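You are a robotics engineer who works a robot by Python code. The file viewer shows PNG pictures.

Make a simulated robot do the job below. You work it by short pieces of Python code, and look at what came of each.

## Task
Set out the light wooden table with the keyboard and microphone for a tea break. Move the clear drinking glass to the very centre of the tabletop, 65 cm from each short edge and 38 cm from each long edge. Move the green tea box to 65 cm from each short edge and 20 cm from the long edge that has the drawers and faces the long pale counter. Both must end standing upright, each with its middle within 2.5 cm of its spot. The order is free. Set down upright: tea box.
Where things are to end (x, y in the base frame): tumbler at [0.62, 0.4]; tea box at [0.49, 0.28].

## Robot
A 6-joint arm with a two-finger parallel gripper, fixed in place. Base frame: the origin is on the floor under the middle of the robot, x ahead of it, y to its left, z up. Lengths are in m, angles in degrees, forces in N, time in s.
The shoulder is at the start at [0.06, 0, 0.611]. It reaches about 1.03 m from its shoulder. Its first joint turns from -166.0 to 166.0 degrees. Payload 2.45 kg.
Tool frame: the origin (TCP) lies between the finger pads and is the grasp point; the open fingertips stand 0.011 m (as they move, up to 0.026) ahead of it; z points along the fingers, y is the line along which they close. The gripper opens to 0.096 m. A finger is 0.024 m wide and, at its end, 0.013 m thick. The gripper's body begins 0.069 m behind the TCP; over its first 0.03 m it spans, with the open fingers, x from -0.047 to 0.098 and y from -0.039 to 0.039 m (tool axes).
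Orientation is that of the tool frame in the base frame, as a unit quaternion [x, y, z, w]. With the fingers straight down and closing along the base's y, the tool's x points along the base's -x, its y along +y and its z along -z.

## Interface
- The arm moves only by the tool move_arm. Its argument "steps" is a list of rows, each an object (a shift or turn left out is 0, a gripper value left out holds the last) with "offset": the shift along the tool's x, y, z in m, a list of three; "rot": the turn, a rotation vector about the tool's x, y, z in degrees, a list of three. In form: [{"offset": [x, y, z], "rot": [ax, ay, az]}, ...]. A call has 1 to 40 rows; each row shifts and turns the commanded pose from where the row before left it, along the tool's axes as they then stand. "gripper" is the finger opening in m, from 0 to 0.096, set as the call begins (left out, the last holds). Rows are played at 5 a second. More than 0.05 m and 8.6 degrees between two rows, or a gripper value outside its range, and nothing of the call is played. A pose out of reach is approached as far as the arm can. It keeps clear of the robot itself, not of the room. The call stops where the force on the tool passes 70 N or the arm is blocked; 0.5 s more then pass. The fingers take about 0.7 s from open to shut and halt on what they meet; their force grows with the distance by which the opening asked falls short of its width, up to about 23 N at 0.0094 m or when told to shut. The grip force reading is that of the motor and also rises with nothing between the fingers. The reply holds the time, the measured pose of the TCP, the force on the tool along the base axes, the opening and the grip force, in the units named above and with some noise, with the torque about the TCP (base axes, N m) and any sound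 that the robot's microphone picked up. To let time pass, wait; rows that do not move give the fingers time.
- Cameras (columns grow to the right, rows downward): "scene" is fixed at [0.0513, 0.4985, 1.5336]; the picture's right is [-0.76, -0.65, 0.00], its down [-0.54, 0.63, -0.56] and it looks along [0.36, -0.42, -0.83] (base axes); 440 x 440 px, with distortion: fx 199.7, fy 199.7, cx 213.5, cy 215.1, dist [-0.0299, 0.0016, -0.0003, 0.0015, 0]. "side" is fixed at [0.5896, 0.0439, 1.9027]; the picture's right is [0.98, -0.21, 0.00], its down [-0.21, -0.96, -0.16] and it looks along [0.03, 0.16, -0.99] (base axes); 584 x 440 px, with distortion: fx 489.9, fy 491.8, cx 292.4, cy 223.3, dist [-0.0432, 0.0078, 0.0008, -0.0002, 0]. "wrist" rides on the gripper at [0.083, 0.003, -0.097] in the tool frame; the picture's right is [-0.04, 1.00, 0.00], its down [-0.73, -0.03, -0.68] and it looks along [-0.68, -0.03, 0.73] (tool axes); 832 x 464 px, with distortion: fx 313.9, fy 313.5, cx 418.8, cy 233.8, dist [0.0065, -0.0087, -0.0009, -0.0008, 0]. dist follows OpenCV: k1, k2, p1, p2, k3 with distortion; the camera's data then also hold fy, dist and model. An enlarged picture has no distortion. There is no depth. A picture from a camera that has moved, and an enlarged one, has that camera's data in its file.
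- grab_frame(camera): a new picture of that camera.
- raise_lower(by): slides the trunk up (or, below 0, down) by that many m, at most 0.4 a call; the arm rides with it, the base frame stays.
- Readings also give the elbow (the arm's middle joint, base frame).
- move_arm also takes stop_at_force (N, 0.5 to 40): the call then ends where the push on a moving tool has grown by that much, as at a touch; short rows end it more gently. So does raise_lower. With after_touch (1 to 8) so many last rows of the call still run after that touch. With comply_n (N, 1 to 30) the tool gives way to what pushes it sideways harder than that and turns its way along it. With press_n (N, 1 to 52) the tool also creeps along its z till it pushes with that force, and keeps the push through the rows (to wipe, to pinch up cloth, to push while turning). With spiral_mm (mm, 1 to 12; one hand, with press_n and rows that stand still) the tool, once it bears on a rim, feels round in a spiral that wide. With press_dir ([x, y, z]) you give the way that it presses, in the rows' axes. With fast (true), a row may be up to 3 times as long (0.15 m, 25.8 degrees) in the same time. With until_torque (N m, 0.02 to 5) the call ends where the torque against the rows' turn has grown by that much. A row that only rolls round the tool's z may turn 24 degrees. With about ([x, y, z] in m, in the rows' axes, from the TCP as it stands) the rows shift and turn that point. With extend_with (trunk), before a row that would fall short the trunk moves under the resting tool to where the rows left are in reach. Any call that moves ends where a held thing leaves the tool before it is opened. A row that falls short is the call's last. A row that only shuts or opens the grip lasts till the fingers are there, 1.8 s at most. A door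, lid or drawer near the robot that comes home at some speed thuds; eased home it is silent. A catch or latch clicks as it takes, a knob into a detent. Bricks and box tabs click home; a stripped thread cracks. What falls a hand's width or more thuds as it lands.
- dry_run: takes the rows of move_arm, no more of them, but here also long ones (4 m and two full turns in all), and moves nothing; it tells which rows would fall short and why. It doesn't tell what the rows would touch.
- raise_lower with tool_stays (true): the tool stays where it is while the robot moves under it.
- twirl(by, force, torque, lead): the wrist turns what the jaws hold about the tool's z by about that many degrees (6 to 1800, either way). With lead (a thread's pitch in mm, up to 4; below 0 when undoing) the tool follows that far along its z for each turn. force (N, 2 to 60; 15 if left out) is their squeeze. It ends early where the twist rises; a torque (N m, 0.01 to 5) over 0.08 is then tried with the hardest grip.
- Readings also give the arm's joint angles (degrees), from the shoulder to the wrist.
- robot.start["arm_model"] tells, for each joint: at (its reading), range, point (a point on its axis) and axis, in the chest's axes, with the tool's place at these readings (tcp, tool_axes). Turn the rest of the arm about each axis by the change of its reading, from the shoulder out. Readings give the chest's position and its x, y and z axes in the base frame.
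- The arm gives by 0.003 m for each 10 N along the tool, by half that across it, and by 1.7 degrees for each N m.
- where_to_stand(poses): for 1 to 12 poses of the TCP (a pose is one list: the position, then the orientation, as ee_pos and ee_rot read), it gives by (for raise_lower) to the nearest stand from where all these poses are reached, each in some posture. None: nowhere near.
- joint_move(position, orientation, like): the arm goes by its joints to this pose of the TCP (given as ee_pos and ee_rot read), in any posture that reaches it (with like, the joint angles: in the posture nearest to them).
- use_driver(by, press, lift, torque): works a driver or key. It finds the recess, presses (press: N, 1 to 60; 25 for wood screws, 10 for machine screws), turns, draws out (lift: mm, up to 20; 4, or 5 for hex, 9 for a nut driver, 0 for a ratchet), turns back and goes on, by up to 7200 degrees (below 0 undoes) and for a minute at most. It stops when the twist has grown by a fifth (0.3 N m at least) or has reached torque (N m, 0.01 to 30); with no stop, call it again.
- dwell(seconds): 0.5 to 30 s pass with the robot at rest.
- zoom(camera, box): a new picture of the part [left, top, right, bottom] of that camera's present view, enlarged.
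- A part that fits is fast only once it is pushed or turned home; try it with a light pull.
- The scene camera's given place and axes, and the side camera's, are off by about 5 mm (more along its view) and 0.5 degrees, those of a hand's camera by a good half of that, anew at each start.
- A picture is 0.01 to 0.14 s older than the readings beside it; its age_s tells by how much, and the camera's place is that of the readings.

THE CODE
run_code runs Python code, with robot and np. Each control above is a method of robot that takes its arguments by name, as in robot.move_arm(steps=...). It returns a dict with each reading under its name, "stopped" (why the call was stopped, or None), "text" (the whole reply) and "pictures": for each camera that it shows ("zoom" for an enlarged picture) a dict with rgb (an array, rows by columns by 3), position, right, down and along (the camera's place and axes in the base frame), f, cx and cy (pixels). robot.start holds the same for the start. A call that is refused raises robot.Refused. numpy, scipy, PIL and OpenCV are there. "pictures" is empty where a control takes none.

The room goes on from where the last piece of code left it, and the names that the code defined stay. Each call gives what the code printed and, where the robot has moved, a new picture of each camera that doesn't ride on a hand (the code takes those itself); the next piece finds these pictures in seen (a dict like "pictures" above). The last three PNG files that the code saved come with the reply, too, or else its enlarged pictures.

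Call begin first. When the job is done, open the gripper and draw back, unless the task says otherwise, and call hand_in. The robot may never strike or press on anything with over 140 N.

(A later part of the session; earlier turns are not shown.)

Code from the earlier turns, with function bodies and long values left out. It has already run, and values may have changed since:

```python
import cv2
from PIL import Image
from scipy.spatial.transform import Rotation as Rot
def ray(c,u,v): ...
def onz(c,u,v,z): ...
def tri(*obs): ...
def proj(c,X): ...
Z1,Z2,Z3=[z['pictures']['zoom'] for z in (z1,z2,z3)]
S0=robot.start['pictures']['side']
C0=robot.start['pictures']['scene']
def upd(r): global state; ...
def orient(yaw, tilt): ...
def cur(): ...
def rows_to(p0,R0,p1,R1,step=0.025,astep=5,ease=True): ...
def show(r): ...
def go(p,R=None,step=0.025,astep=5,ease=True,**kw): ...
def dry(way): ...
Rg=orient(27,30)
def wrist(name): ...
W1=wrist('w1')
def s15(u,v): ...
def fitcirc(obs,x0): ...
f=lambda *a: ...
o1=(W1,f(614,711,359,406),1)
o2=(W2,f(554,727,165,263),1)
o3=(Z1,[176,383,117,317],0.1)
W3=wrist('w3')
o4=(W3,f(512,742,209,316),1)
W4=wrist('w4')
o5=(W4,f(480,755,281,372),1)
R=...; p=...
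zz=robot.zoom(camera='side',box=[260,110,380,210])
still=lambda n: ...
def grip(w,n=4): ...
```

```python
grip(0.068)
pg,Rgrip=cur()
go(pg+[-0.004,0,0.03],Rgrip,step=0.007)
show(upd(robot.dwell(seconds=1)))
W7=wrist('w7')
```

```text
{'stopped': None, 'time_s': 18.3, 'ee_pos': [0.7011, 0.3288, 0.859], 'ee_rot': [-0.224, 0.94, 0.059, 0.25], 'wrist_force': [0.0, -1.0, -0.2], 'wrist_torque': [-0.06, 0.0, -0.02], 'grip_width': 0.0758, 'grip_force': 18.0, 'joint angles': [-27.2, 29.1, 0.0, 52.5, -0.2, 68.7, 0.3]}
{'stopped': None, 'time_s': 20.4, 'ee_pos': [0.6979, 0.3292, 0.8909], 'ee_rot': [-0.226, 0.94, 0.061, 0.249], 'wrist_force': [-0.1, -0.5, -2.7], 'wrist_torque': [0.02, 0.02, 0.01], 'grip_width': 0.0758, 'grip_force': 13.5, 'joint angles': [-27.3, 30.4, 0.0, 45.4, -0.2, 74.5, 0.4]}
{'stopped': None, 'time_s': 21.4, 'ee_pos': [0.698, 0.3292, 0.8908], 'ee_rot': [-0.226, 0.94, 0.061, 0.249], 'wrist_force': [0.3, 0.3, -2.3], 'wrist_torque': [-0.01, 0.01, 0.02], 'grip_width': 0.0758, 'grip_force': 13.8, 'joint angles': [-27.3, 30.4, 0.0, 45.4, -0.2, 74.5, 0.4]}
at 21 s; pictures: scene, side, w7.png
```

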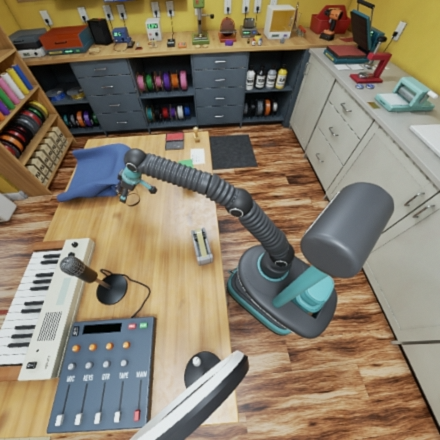

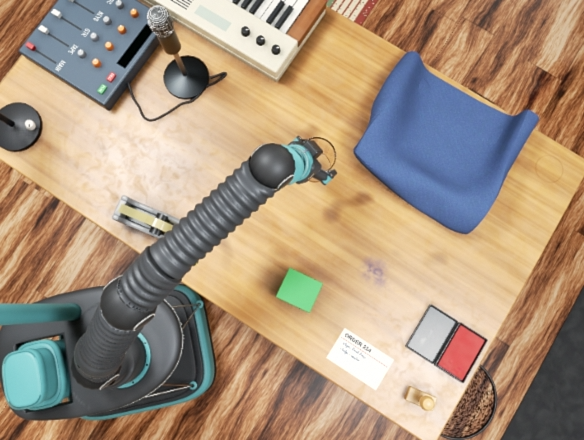

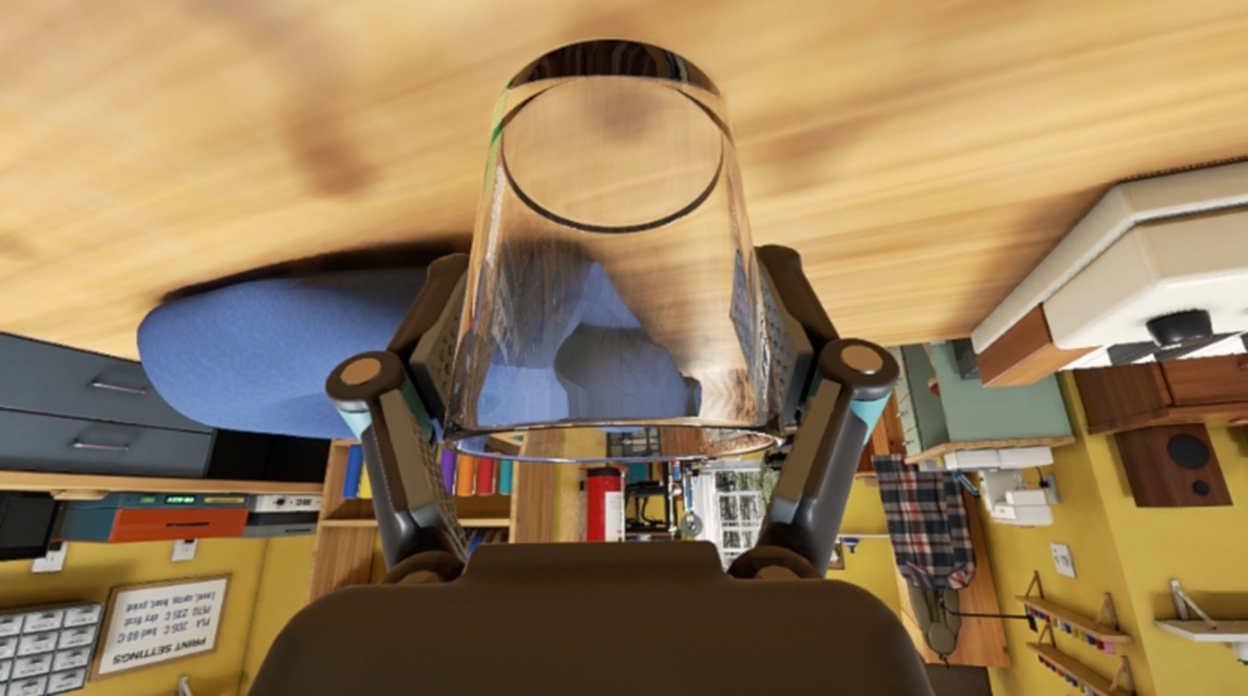

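```python
Rput=Rot.from_euler('z',7,degrees=True)*Rgrip
go([0.6195,0.4005,0.889],Rput,step=0.012)
W8=wrist('w8')
def overlay(c,ctr,ang,z,scale,name):
    im=cv2.resize(c['rgb'],None,fx=scale,fy=scale,interpolation=cv2.INTER_CUBIC).copy()
    a=np.radians(ang);u=np.array([np.cos(a),np.sin(a)]);n=np.array([-u[1],u[0]])
    cs=[np.array(ctr)+sx*0.65*u+sy*0.38*n for sx,sy in [(-1,-1),(1,-1),(1,1),(-1,1),(-1,-1)]]
    for i in range(4):
        t=np.linspace(0,1,40)[:,None];P=cs[i]*(1-t)+cs[i+1]*t
        for q in proj(c,np.c_[P,np.full(40,z)]):
            if np.abs(q).max()<3000: cv2.circle(im,tuple(int(round((x+0.5)*scale-0.5)) for x in q),2,(255,0,255),-1)
    Image.fromarray(im).save(name)
overlay(S0,(0.62,0.40),-44.5,0.793,2,'os.png');overlay(C0,(0.62,0.40),-44.5,0.793,2.5,'oc.png')
```

```text
{'stopped': None, 'time_s': 24.6, 'ee_pos': [0.6201, 0.4013, 0.8874], 'ee_rot': [-0.281, 0.924, 0.072, 0.248], 'wrist_force': [0.0, 0.1, -3.0], 'wrist_torque': [-0.02, 0.01, -0.04], 'grip_width': 0.0758, 'grip_force': 13.6, 'joint angles': [-36.1, 24.1, 0.0, 56.1, -1.6, 70.0, 2.4]}
at 25 s; pictures: scene, side, w8.png, os.png, oc.png
```

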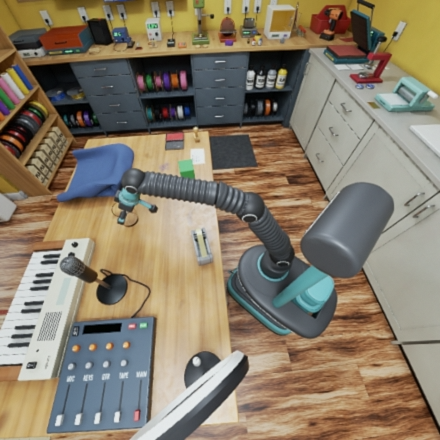

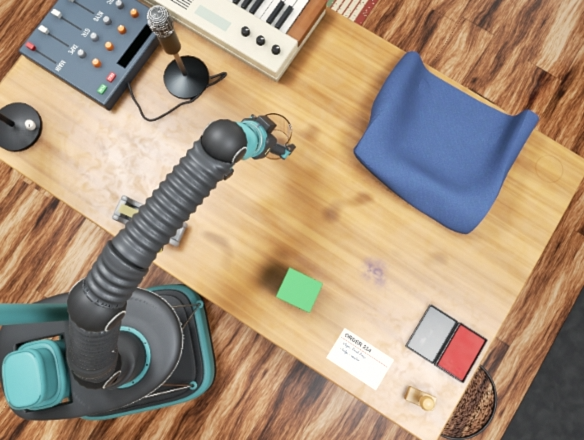

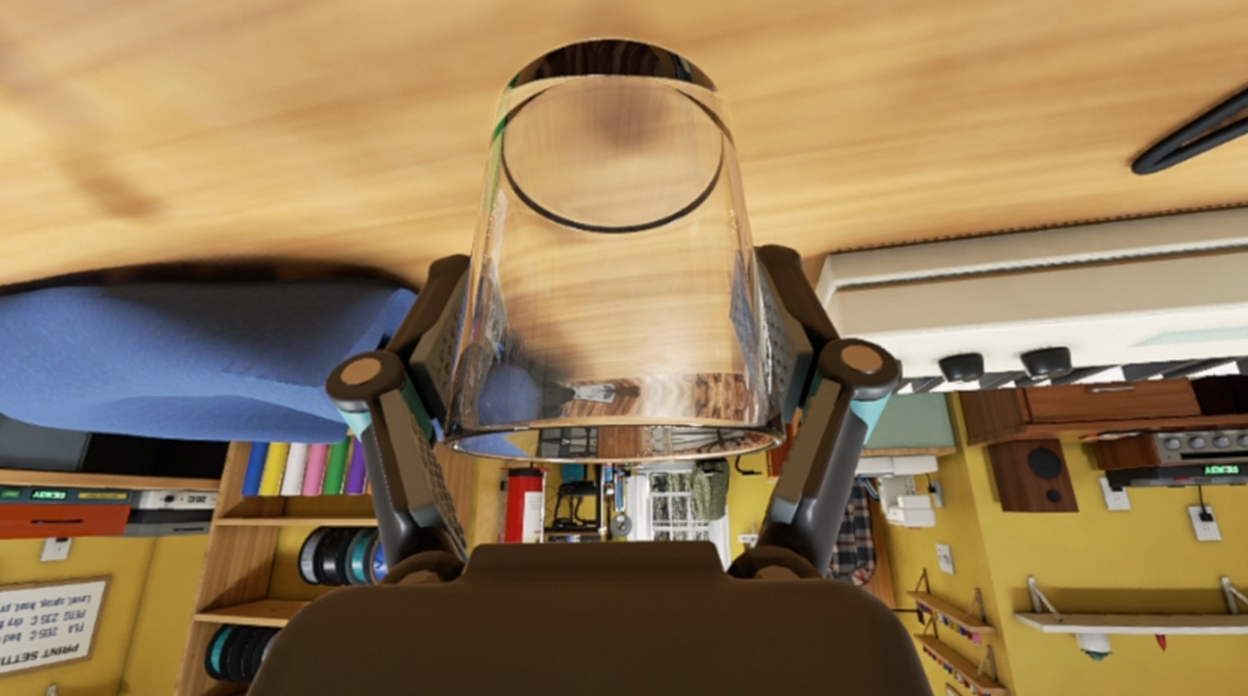

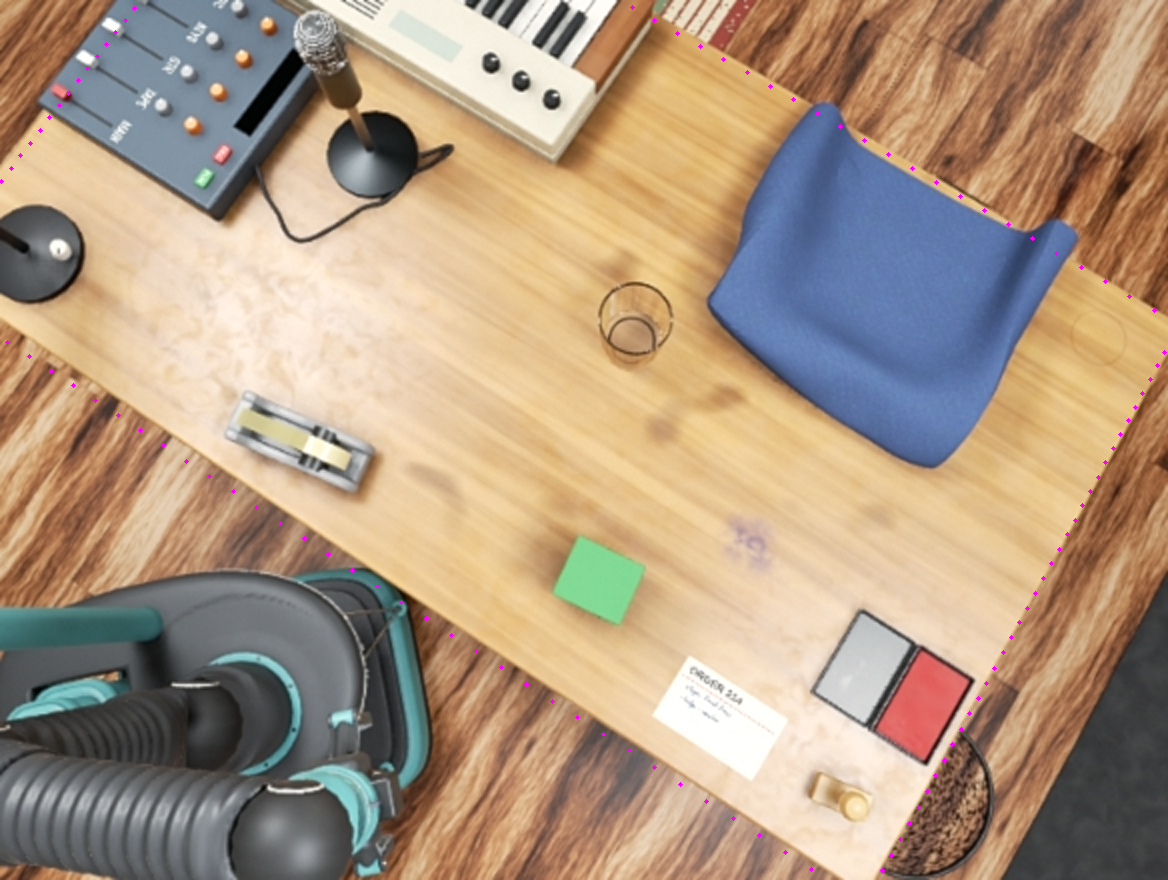

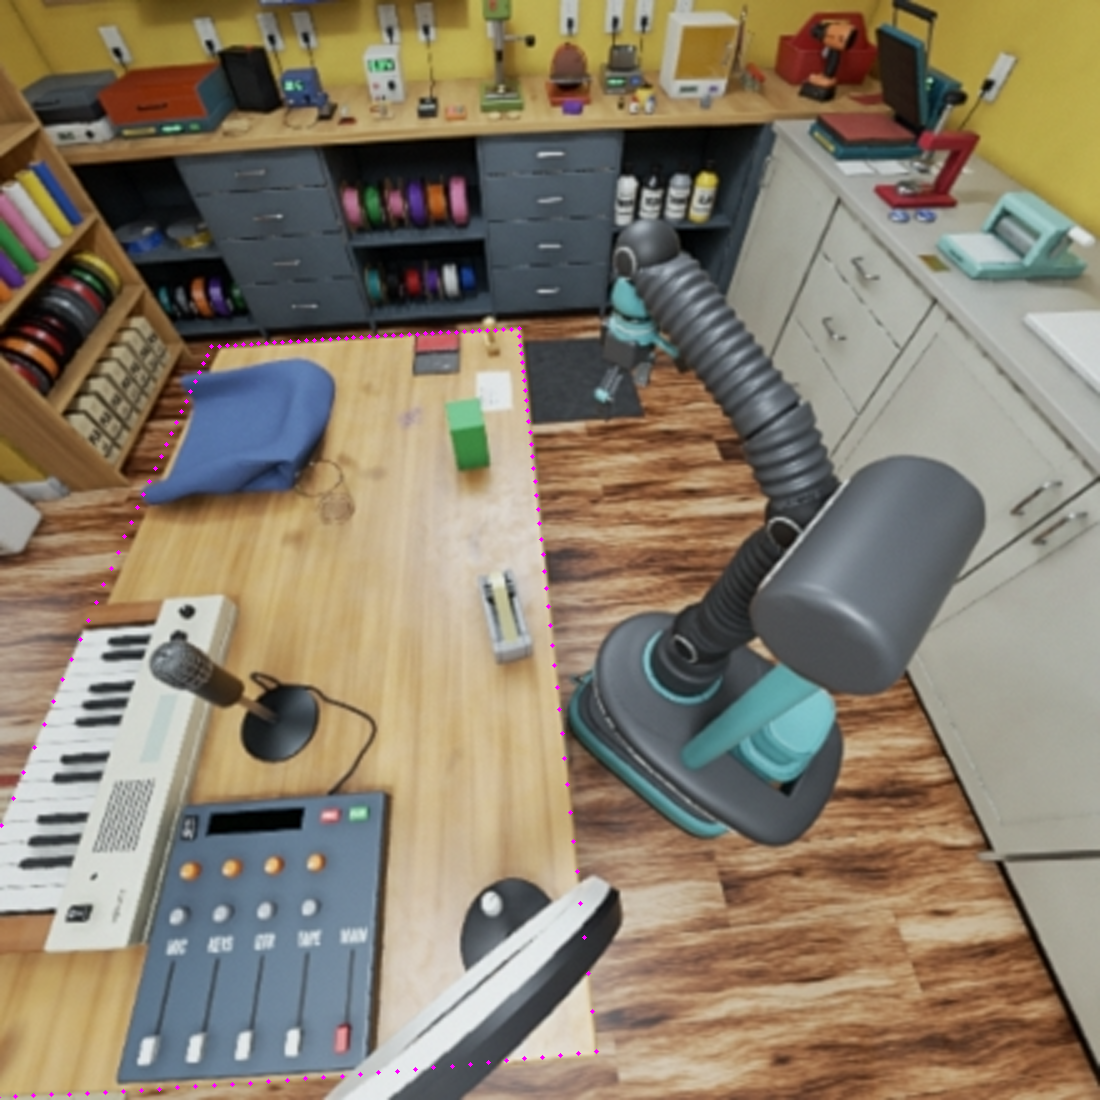

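```python
go([0.6197,0.4005,0.866],Rput,step=0.007)
p,R=cur()
go([p[0],p[1],0.856],R,step=0.001,ease=False,stop_at_force=2.5)
show(upd(robot.dwell(seconds=1)))
W9=wrist('w9')
```

```text
{'stopped': None, 'time_s': 26.3, 'ee_pos': [0.6193, 0.3994, 0.8663], 'ee_rot': [-0.28, 0.925, 0.076, 0.245], 'wrist_force': [0.3, 0.2, -2.0], 'wrist_torque': [0.0, 0.01, 0.03], 'grip_width': 0.0758, 'grip_force': 13.8, 'joint angles': [-35.9, 23.0, 0.0, 60.9, -1.1, 66.3, 2.4]}
{'stopped': "stopped in row 10: the force on the tool changed by as much as was asked; the commanded pose now lies on the row's line, as far along as the tool got", 'time_s': 28.9, 'ee_pos': [0.6183, 0.3996, 0.8595], 'ee_rot': [-0.28, 0.925, 0.076, 0.245], 'wrist_force': [0.2, 0.0, -1.9], 'wrist_torque': [0.01, -0.02, 0.02], 'grip_width': 0.0758, 'grip_force': 13.5, 'joint angles': [-35.9, 22.8, 0.0, 62.3, -1.2, 65.2, 2.5]}
{'stopped': None, 'time_s': 29.9, 'ee_pos': [0.6185, 0.3997, 0.8595], 'ee_rot': [-0.28, 0.925, 0.076, 0.245], 'wrist_force': [-1.1, 0.0, -3.0], 'wrist_torque': [-0.01, -0.01, 0.02], 'grip_width': 0.0758, 'grip_force': 13.6, 'joint angles': [-35.9, 22.8, 0.0, 62.3, -1.1, 65.2, 2.5]}
at 30 s; pictures: scene, side, w9.png
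```

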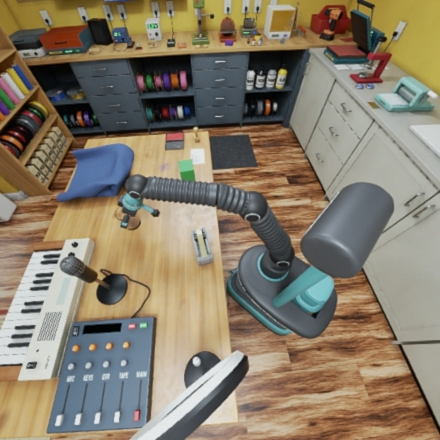

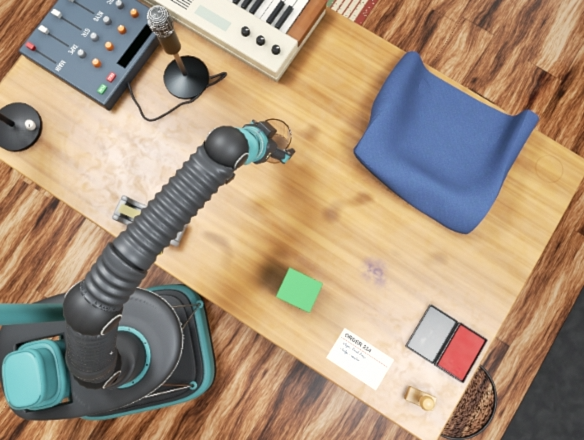

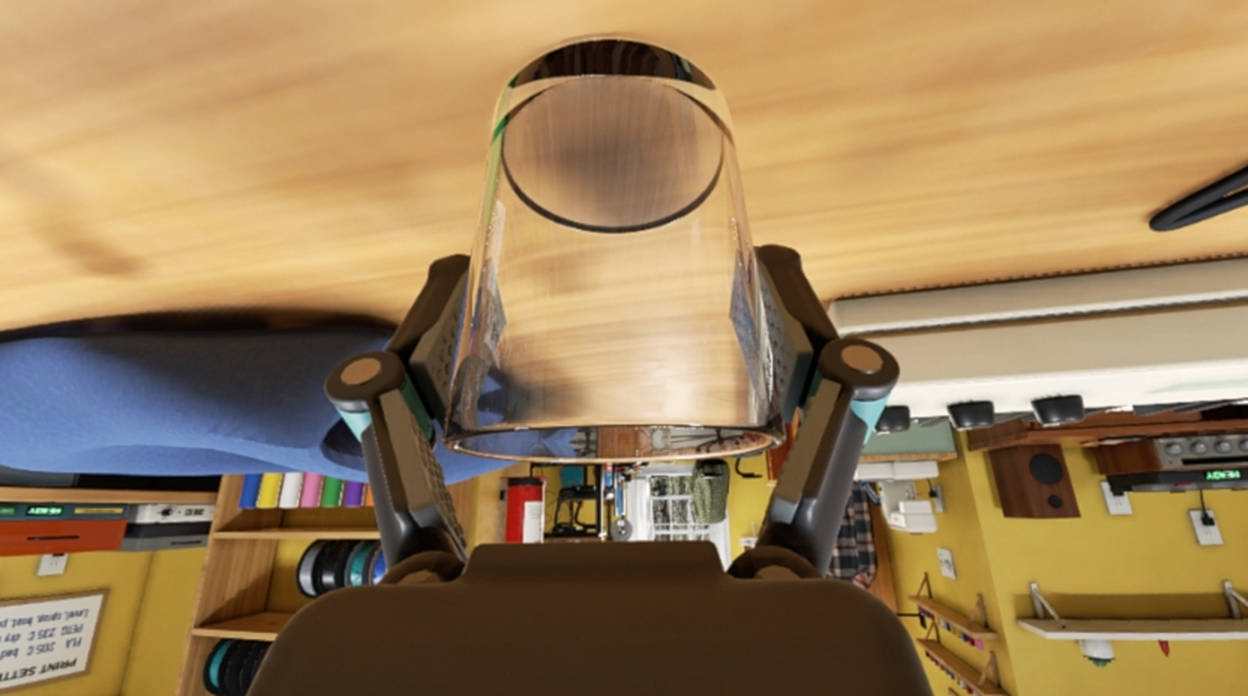

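```python
p,R=cur()
go(p+[0,0,-0.0015],R,step=0.0005,ease=False)
show(upd(robot.dwell(seconds=1)))
```

```text
{'stopped': None, 'time_s': 30.5, 'ee_pos': [0.6185, 0.3998, 0.8594], 'ee_rot': [-0.28, 0.925, 0.074, 0.246], 'wrist_force': [-0.2, -1.0, -1.2], 'wrist_torque': [-0.03, 0.0, -0.01], 'grip_width': 0.0758, 'grip_force': 13.6, 'joint angles': [-36.0, 22.8, 0.0, 62.4, -1.2, 65.1, 2.5]}
{'stopped': None, 'time_s': 31.5, 'ee_pos': [0.6185, 0.3998, 0.8594], 'ee_rot': [-0.28, 0.925, 0.074, 0.246], 'wrist_force': [-0.8, -0.7, 1.1], 'wrist_torque': [-0.01, -0.01, 0.03], 'grip_width': 0.0758, 'grip_force': 14.1, 'joint angles': [-36.0, 22.7, 0.0, 62.4, -1.3, 65.1, 2.5]}
at 32 s; pictures: scene, side
```

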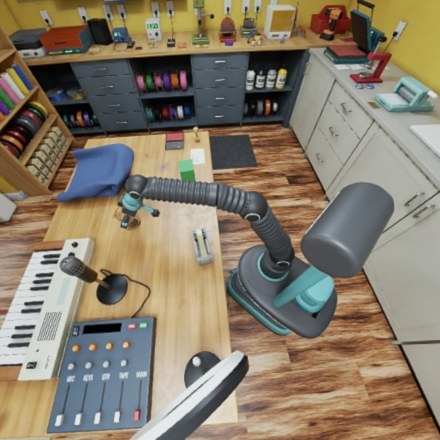

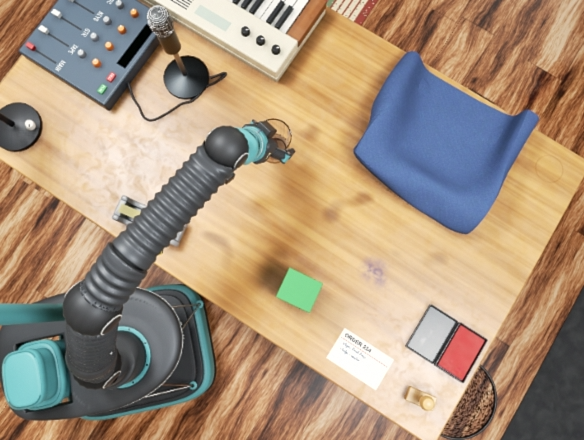

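```python
grip(0.080);grip(0.096)
p,R=cur()
go(p+R.apply([0,0,-0.05]),R,step=0.008,ease=False,stop_at_force=4)
p,R=cur()
go(p+R.apply([0,0,-0.07]),R,step=0.02)
W10=wrist('w10')
```

```text
{'stopped': None, 'time_s': 32.9, 'ee_pos': [0.6187, 0.4011, 0.859], 'ee_rot': [-0.28, 0.925, 0.074, 0.247], 'wrist_force': [0.2, -0.9, 0.6], 'wrist_torque': [-0.01, -0.01, -0.02], 'grip_width': 0.0799, 'grip_force': 0.0, 'joint angles': [-36.0, 22.7, 0.0, 62.6, -1.3, 64.9, 2.6]}
{'stopped': None, 'time_s': 34.3, 'ee_pos': [0.6193, 0.3999, 0.8579], 'ee_rot': [-0.28, 0.925, 0.074, 0.247], 'wrist_force': [0.0, -0.6, -0.2], 'wrist_torque': [-0.03, -0.02, 0.01], 'grip_width': 0.096, 'grip_force': 0.2, 'joint angles': [-35.9, 22.8, 0.0, 62.6, -1.2, 64.9, 2.5]}
{'stopped': None, 'time_s': 36.6, 'ee_pos': [0.6003, 0.3854, 0.9013], 'ee_rot': [-0.28, 0.925, 0.074, 0.247], 'wrist_force': [-0.6, -0.4, -0.4], 'wrist_torque': [0.0, -0.01, 0.03], 'grip_width': 0.096, 'grip_force': 0.1, 'joint angles': [-36.0, 20.2, 0.0, 59.8, -1.2, 70.2, 2.4]}
{'stopped': None, 'time_s': 38.2, 'ee_pos': [0.5691, 0.3669, 0.9617], 'ee_rot': [-0.28, 0.925, 0.074, 0.247], 'wrist_force': [0.7, 0.3, 0.5], 'wrist_torque': [0.0, -0.01, 0.03], 'grip_width': 0.096, 'grip_force': 0.1, 'joint angles': [-36.2, 17.9, 0.0, 53.5, -1.3, 78.8, 2.5]}
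at 38 s; pictures: scene, side, w10.png
```

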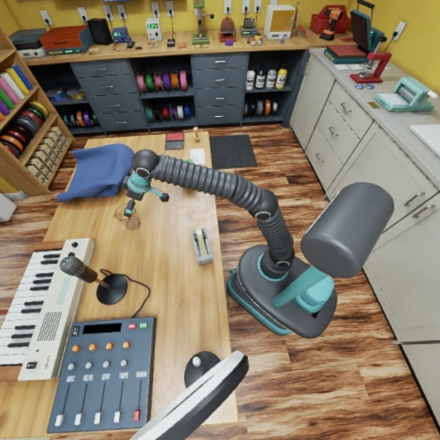

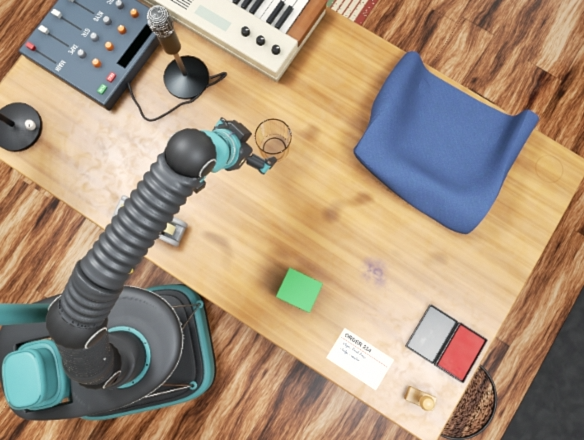

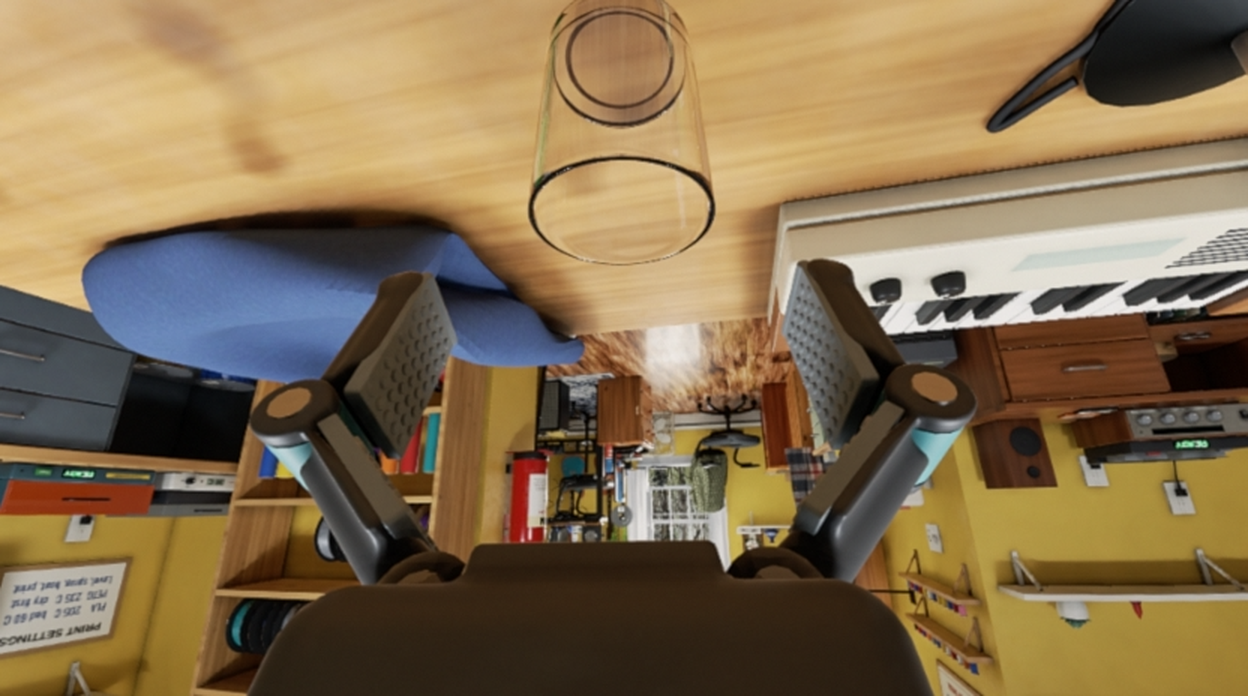

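```python
print(fitcirc([(W10,f(528,716,156,265),1)],[0.62,0.4,0.889,0.04]))
Rb=orient(-37.7,8)
dry([([0.52,0.24,0.99],orient(0,15)),([0.595,0.074,0.955],Rb),([0.605,0.066,0.87],Rb),([0.605,0.066,0.91],Rb),([0.49,0.28,0.91],orient(-44.5,8)),([0.49,0.28,0.87],orient(-44.5,8)),([0.48,0.29,0.98],orient(-44.5,8))])
```

```text
(array([ 50.5084,  30.9358, -36.9514,  13.2212]), array([-0.1466,  0.1478,  0.2159, -0.3159]))
would fall short: row 7 (row 7: joint 5 at its end (1 is at the shoulder); short by 0.004 m and 0.0 degrees; no clear posture reaches the last pose from here; it does with the tool turned by [11.0, -10.0, 2.0] degrees about the base axes; with extend_with the robot looks for a place from which the rows are in reach)
at 38 s; pictures: scene, side
```

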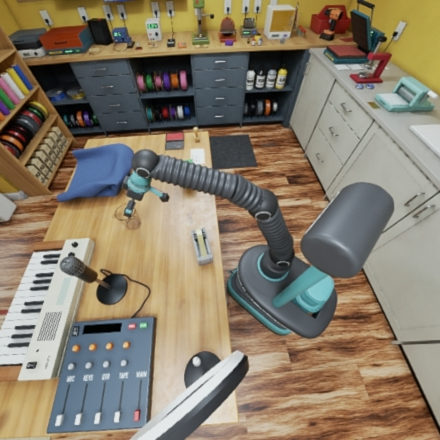

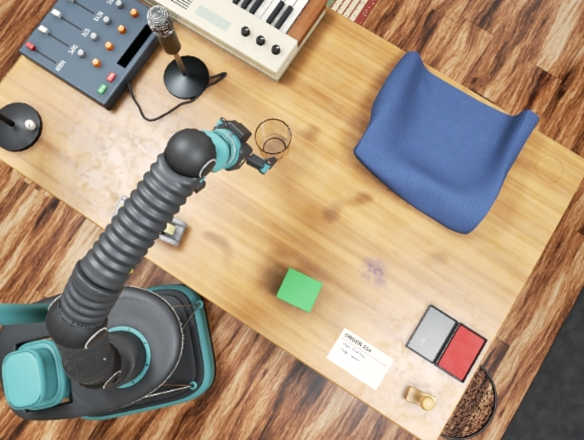

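```python
go([0.54,0.22,0.985],orient(0,18),step=0.03,astep=6)
go([0.594,0.0745,0.955],Rb,step=0.025,astep=6)
show(upd(robot.dwell(seconds=0.5)))
W11=wrist('w11')
```

```text
{'stopped': None, 'time_s': 40.5, 'ee_pos': [0.5399, 0.2186, 0.9851], 'ee_rot': [0.002, 0.988, 0.0, 0.155], 'wrist_force': [-0.3, 0.3, 0.5], 'wrist_torque': [0.01, 0.0, 0.02], 'grip_width': 0.096, 'grip_force': 0.1, 'joint angles': [-28.0, 12.6, 0.0, 54.2, -8.3, 97.3, 25.9]}
{'stopped': None, 'time_s': 43.0, 'ee_pos': [0.5951, 0.0761, 0.9561], 'ee_rot': [0.32, 0.945, -0.021, 0.067], 'wrist_force': [0.3, -0.8, 0.0], 'wrist_torque': [0.02, -0.01, 0.0], 'grip_width': 0.096, 'grip_force': 0.2, 'joint angles': [-10.4, 20.2, 0.0, 46.6, -6.1, 107.6, 45.7]}
{'stopped': None, 'time_s': 43.5, 'ee_pos': [0.5952, 0.0763, 0.9559], 'ee_rot': [0.32, 0.945, -0.022, 0.067], 'wrist_force': [0.6, 0.0, 0.3], 'wrist_torque': [0.01, -0.03, -0.01], 'grip_width': 0.096, 'grip_force': 0.0, 'joint angles': [-10.4, 20.2, 0.0, 46.7, -6.1, 107.5, 45.7]}
at 44 s; pictures: scene, side, w11.png
```

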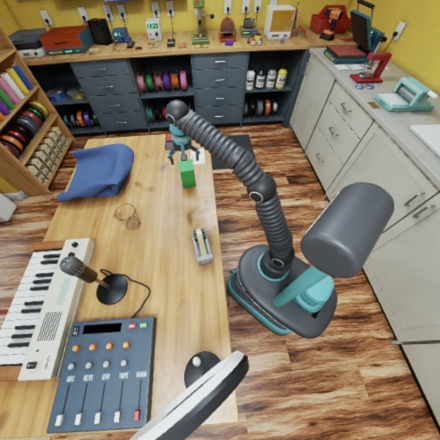

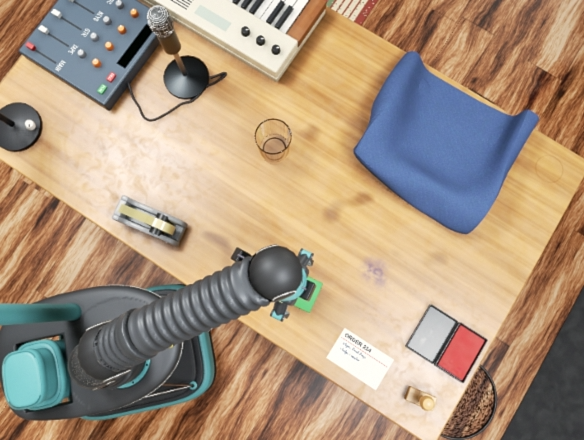

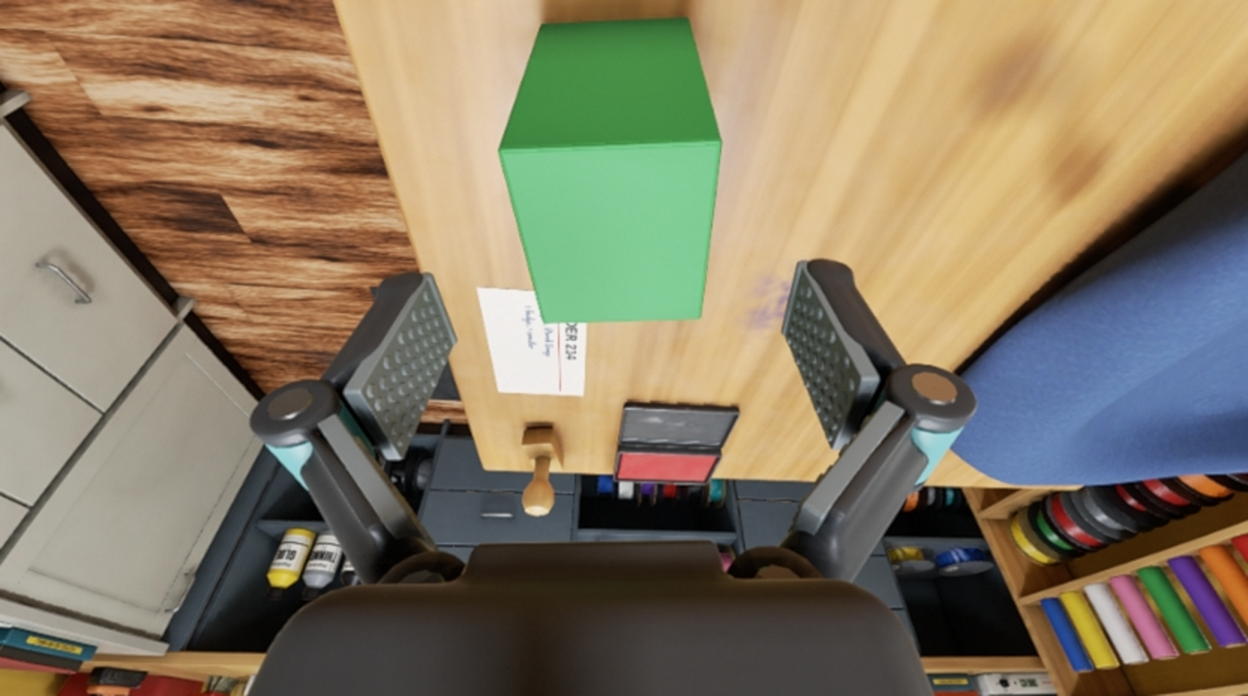

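```python
cs=[]
for a,b,c in [((234,97),(364,226),(721,140)),((419,185),(270,277),(701,319)),((345,347),(116,188),(543,323)),((159,259),(208,108),(499,150))]:
    X,e=tri((W1,*s15(*b)),(W11,*s15(*c)));print(X,e,tri((Z2,*a),(W11,*s15(*c))),onz(W11,*s15(*c),0.9045));cs.append(onz(W11,*s15(*c),0.9045))
cs=np.array(cs);B=cs.mean(0);print(B,np.linalg.norm(cs[1]-cs[0]),np.linalg.norm(cs[2]-cs[1]))
d=(cs[1]-cs[0]+cs[2]-cs[3]);print(np.degrees(np.arctan2(d[1],d[0])))
p,R=cur();print(R.inv().apply(B-p))
print('table edge',[onz(W11,*s15(*q),0.793) for q in [(335,0),(400,215),(484,469),(800,481)]])
```

```text
[0.5879 0.115  0.9132] [0.0004, 0.0004] (array([0.5985, 0.1146, 0.8951]), [0.0025, 0.0025]) [0.5925 0.114  0.9045]
[0.6477 0.0703 0.9107] [0.0003, 0.0003] (array([0.6576, 0.0683, 0.9019]), [0.0025, 0.0025]) [0.6536 0.0676 0.9045]
[0.6079 0.0215 0.9118] [0.0, 0.0] (array([0.6164, 0.0169, 0.904 ]), [0.004, 0.004]) [0.6127 0.015  0.9045]
[0.5512 0.0654 0.912 ] [0.0003, 0.0003] (array([0.5567, 0.0628, 0.9037]), [0.004, 0.004]) [0.5529 0.0616 0.9045]
[0.6029 0.0645 0.9045] 0.07674713184604727 0.06658077117994918
-37.54111624281111
[-0.0059 -0.0047  0.0528]
table edge [array([0.4901, 0.0002, 0.793 ]), array([ 0.5656, -0.0787,  0.793 ]), array([ 0.8166, -0.3296,  0.793 ]), array([ 1.0953, -0.0563,  0.793 ])]
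at 44 s; pictures: none, as the robot has not moved
```

```python
go([0.6035,0.0695,0.872],Rb,step=0.006,ease=False,stop_at_force=4)
W12=wrist('w12')
```

```text
{'stopped': None, 'time_s': 47.2, 'ee_pos': [0.6028, 0.0688, 0.8722], 'ee_rot': [0.324, 0.943, -0.022, 0.066], 'wrist_force': [0.5, 0.0, -1.0], 'wrist_torque': [-0.02, -0.02, -0.02], 'grip_width': 0.096, 'grip_force': 0.1, 'joint angles': [-9.7, 15.7, 0.0, 66.7, -5.8, 92.1, 47.1]}
at 47 s; pictures: scene, side, w12.png
```

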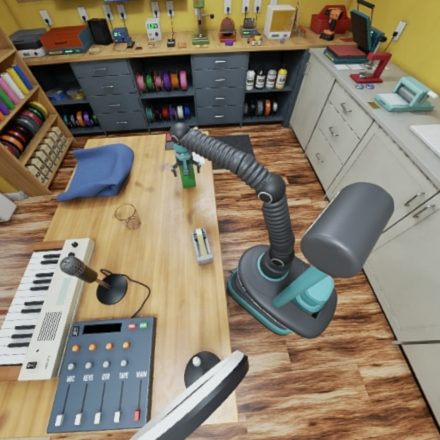

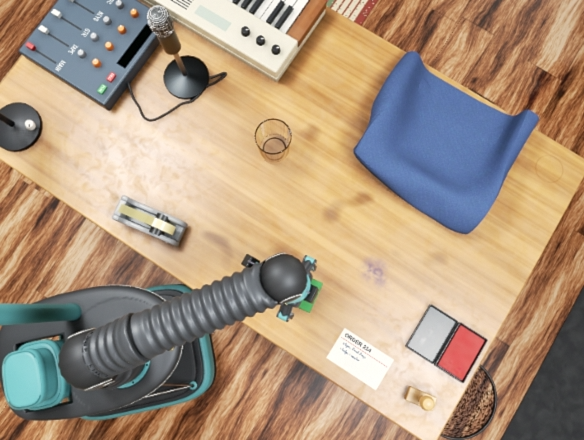

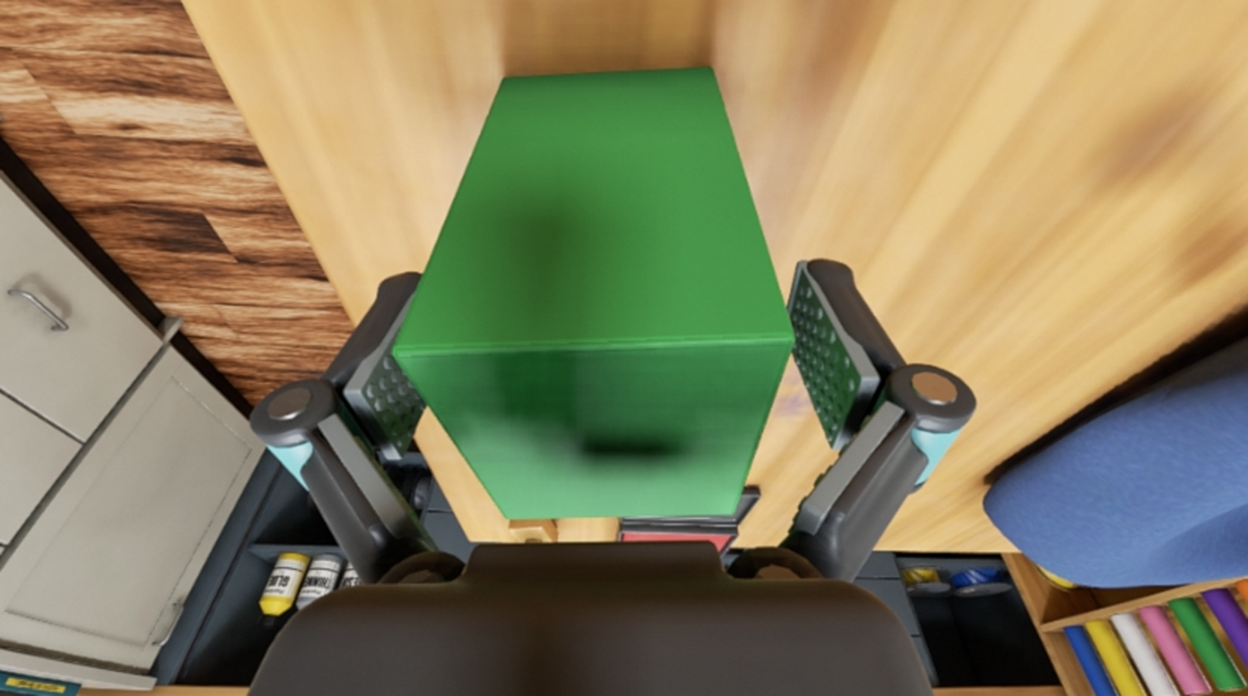

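```python
p,R=cur()
go(p+R.apply([0,-0.0015,0]),R,step=0.001,ease=False)
grip(0.070);grip(0.064);grip(0.060)
W13=wrist('w13')
```

```text
{'stopped': None, 'time_s': 47.9, 'ee_pos': [0.6022, 0.0689, 0.8724], 'ee_rot': [0.324, 0.943, -0.022, 0.066], 'wrist_force': [-0.3, -0.1, 0.0], 'wrist_torque': [-0.03, 0.02, -0.01], 'grip_width': 0.096, 'grip_force': 0.0, 'joint angles': [-9.6, 15.4, 0.0, 67.1, -5.8, 92.0, 47.0]}
{'stopped': None, 'time_s': 49.3, 'ee_pos': [0.6024, 0.0691, 0.8722], 'ee_rot': [0.323, 0.944, -0.026, 0.064], 'wrist_force': [-0.1, 0.3, 0.6], 'wrist_torque': [0.01, 0.01, -0.01], 'grip_width': 0.0701, 'grip_force': 0.0, 'joint angles': [-9.7, 15.7, 0.0, 66.7, -6.1, 92.6, 47.0]}
{'stopped': None, 'time_s': 50.7, 'ee_pos': [0.6024, 0.0693, 0.8721], 'ee_rot': [0.323, 0.944, -0.026, 0.064], 'wrist_force': [0.3, 0.3, 0.1], 'wrist_torque': [-0.03, 0.01, 0.02], 'grip_width': 0.065, 'grip_force': 2.4, 'joint angles': [-9.7, 15.7, 0.0, 66.7, -6.1, 92.6, 47.0]}
{'stopped': None, 'time_s': 52.1, 'ee_pos': [0.6024, 0.0693, 0.8724], 'ee_rot': [0.323, 0.944, -0.026, 0.064], 'wrist_force': [-0.3, 0.4, 0.9], 'wrist_torque': [0.0, 0.0, 0.0], 'grip_width': 0.0641, 'grip_force': 8.9, 'joint angles': [-9.7, 15.7, 0.0, 66.6, -6.1, 92.6, 47.1]}
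at 52 s; pictures: scene, side, w13.png
```

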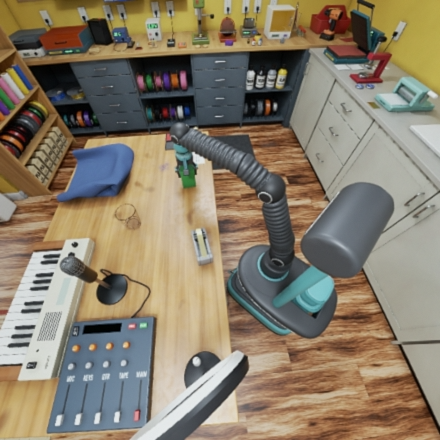

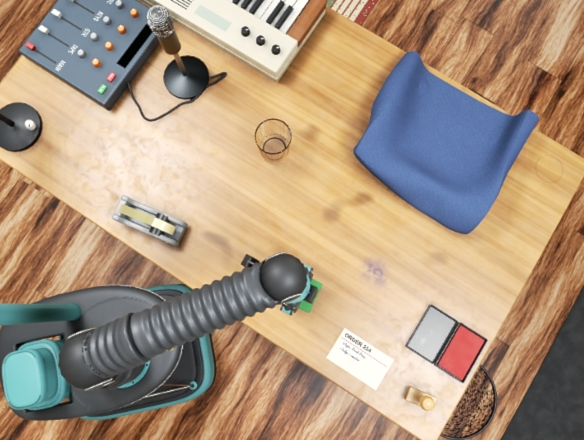

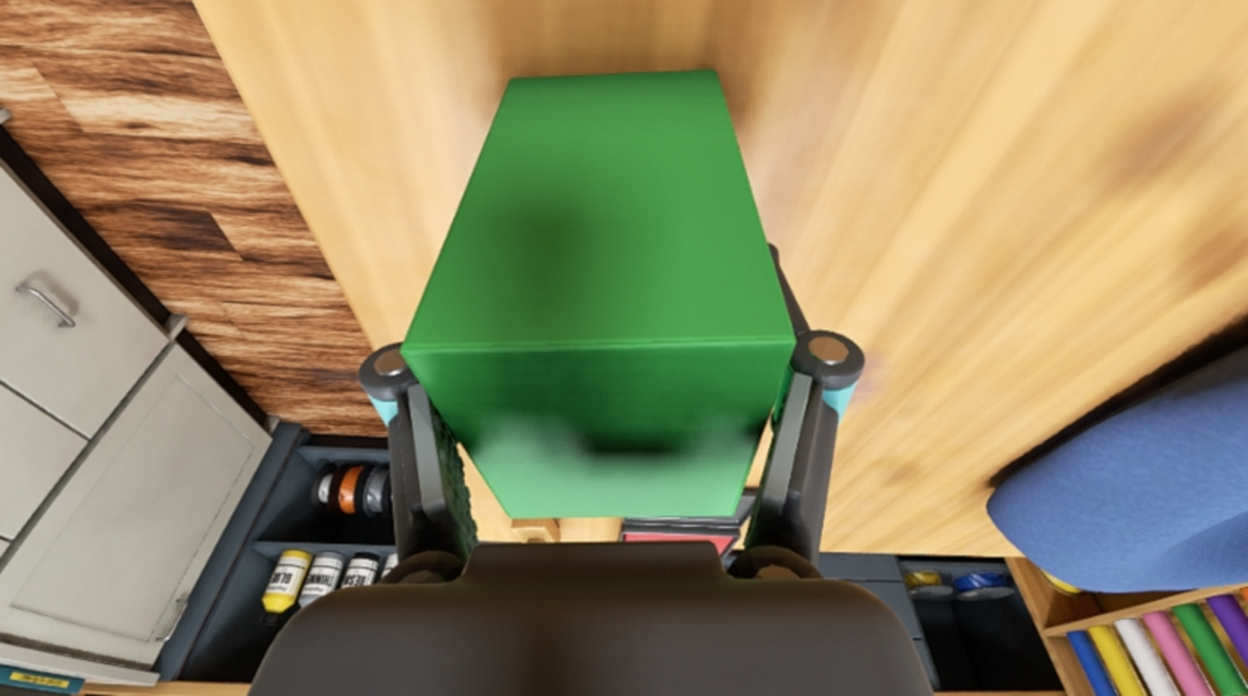

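```python
pb,Rbg=cur()
go(pb+[0,0,0.03],Rbg,step=0.008)
show(upd(robot.dwell(seconds=1)))
W14=wrist('w14')
```

```text
{'stopped': None, 'time_s': 53.7, 'ee_pos': [0.6026, 0.0689, 0.9028], 'ee_rot': [0.323, 0.944, -0.026, 0.064], 'wrist_force': [-1.0, -0.1, 0.2], 'wrist_torque': [-0.01, 0.01, 0.0], 'grip_width': 0.0639, 'grip_force': 9.2, 'joint angles': [-9.7, 17.1, 0.0, 59.8, -6.2, 97.9, 46.4]}
{'stopped': None, 'time_s': 54.7, 'ee_pos': [0.6027, 0.0689, 0.9025], 'ee_rot': [0.323, 0.944, -0.026, 0.064], 'wrist_force': [0.0, 0.1, -0.8], 'wrist_torque': [0.01, -0.03, -0.01], 'grip_width': 0.0639, 'grip_force': 9.3, 'joint angles': [-9.6, 17.1, 0.0, 59.9, -6.2, 97.9, 46.4]}
at 55 s; pictures: scene, side, w14.png
```

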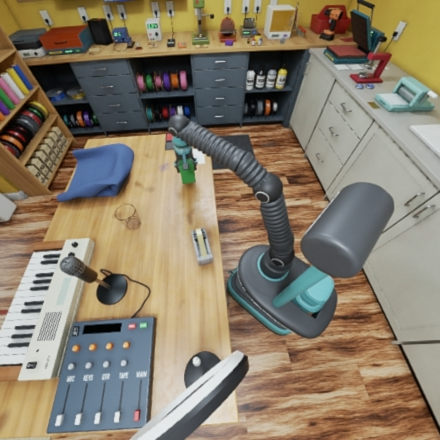

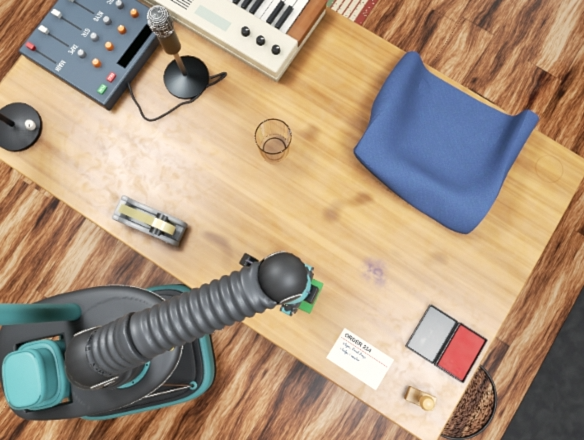

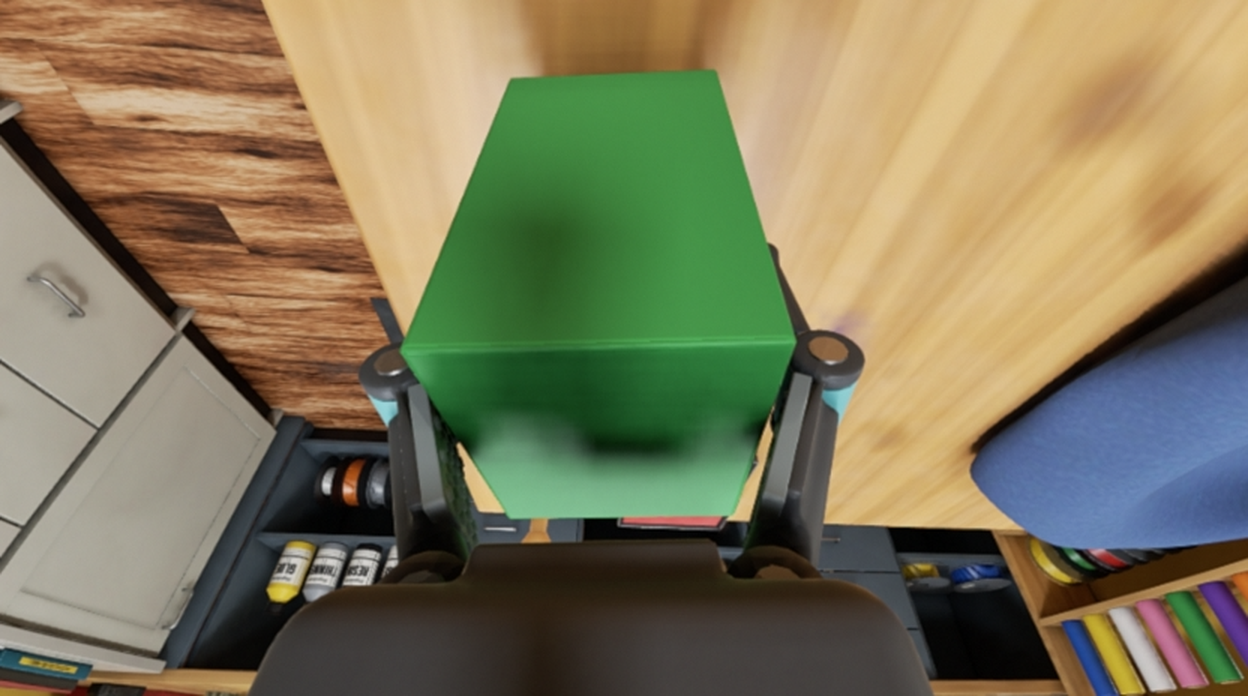

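```python
Rbp=Rot.from_euler('z',-6.7,degrees=True)*Rbg
go([0.492,0.278,0.9025],Rbp,step=0.018)
go([0.492,0.278,0.879],Rbp,step=0.007)
show(upd(robot.dwell(seconds=0.5)))
W15=wrist('w15')
```

```text
{'stopped': None, 'time_s': 59.3, 'ee_pos': [0.4911, 0.2772, 0.903], 'ee_rot': [0.377, 0.924, -0.027, 0.064], 'wrist_force': [-0.5, 1.0, -1.0], 'wrist_torque': [-0.03, 0.02, 0.0], 'grip_width': 0.0639, 'grip_force': 9.1, 'joint angles': [-36.2, 14.0, 0.0, 64.3, -8.0, 100.5, 79.0]}
{'stopped': None, 'time_s': 60.8, 'ee_pos': [0.4937, 0.2781, 0.8788], 'ee_rot': [0.377, 0.924, -0.027, 0.064], 'wrist_force': [-0.1, -0.4, -0.4], 'wrist_torque': [0.0, 0.01, -0.01], 'grip_width': 0.0639, 'grip_force': 8.7, 'joint angles': [-36.1, 13.2, 0.0, 69.2, -7.9, 96.6, 79.5]}
{'stopped': None, 'time_s': 61.3, 'ee_pos': [0.4937, 0.2781, 0.8791], 'ee_rot': [0.377, 0.924, -0.027, 0.064], 'wrist_force': [0.3, 0.1, -0.7], 'wrist_torque': [0.01, 0.01, 0.01], 'grip_width': 0.0639, 'grip_force': 9.5, 'joint angles': [-36.1, 13.1, 0.0, 69.1, -7.9, 96.6, 79.5]}
at 61 s; pictures: scene, side, w15.png
```

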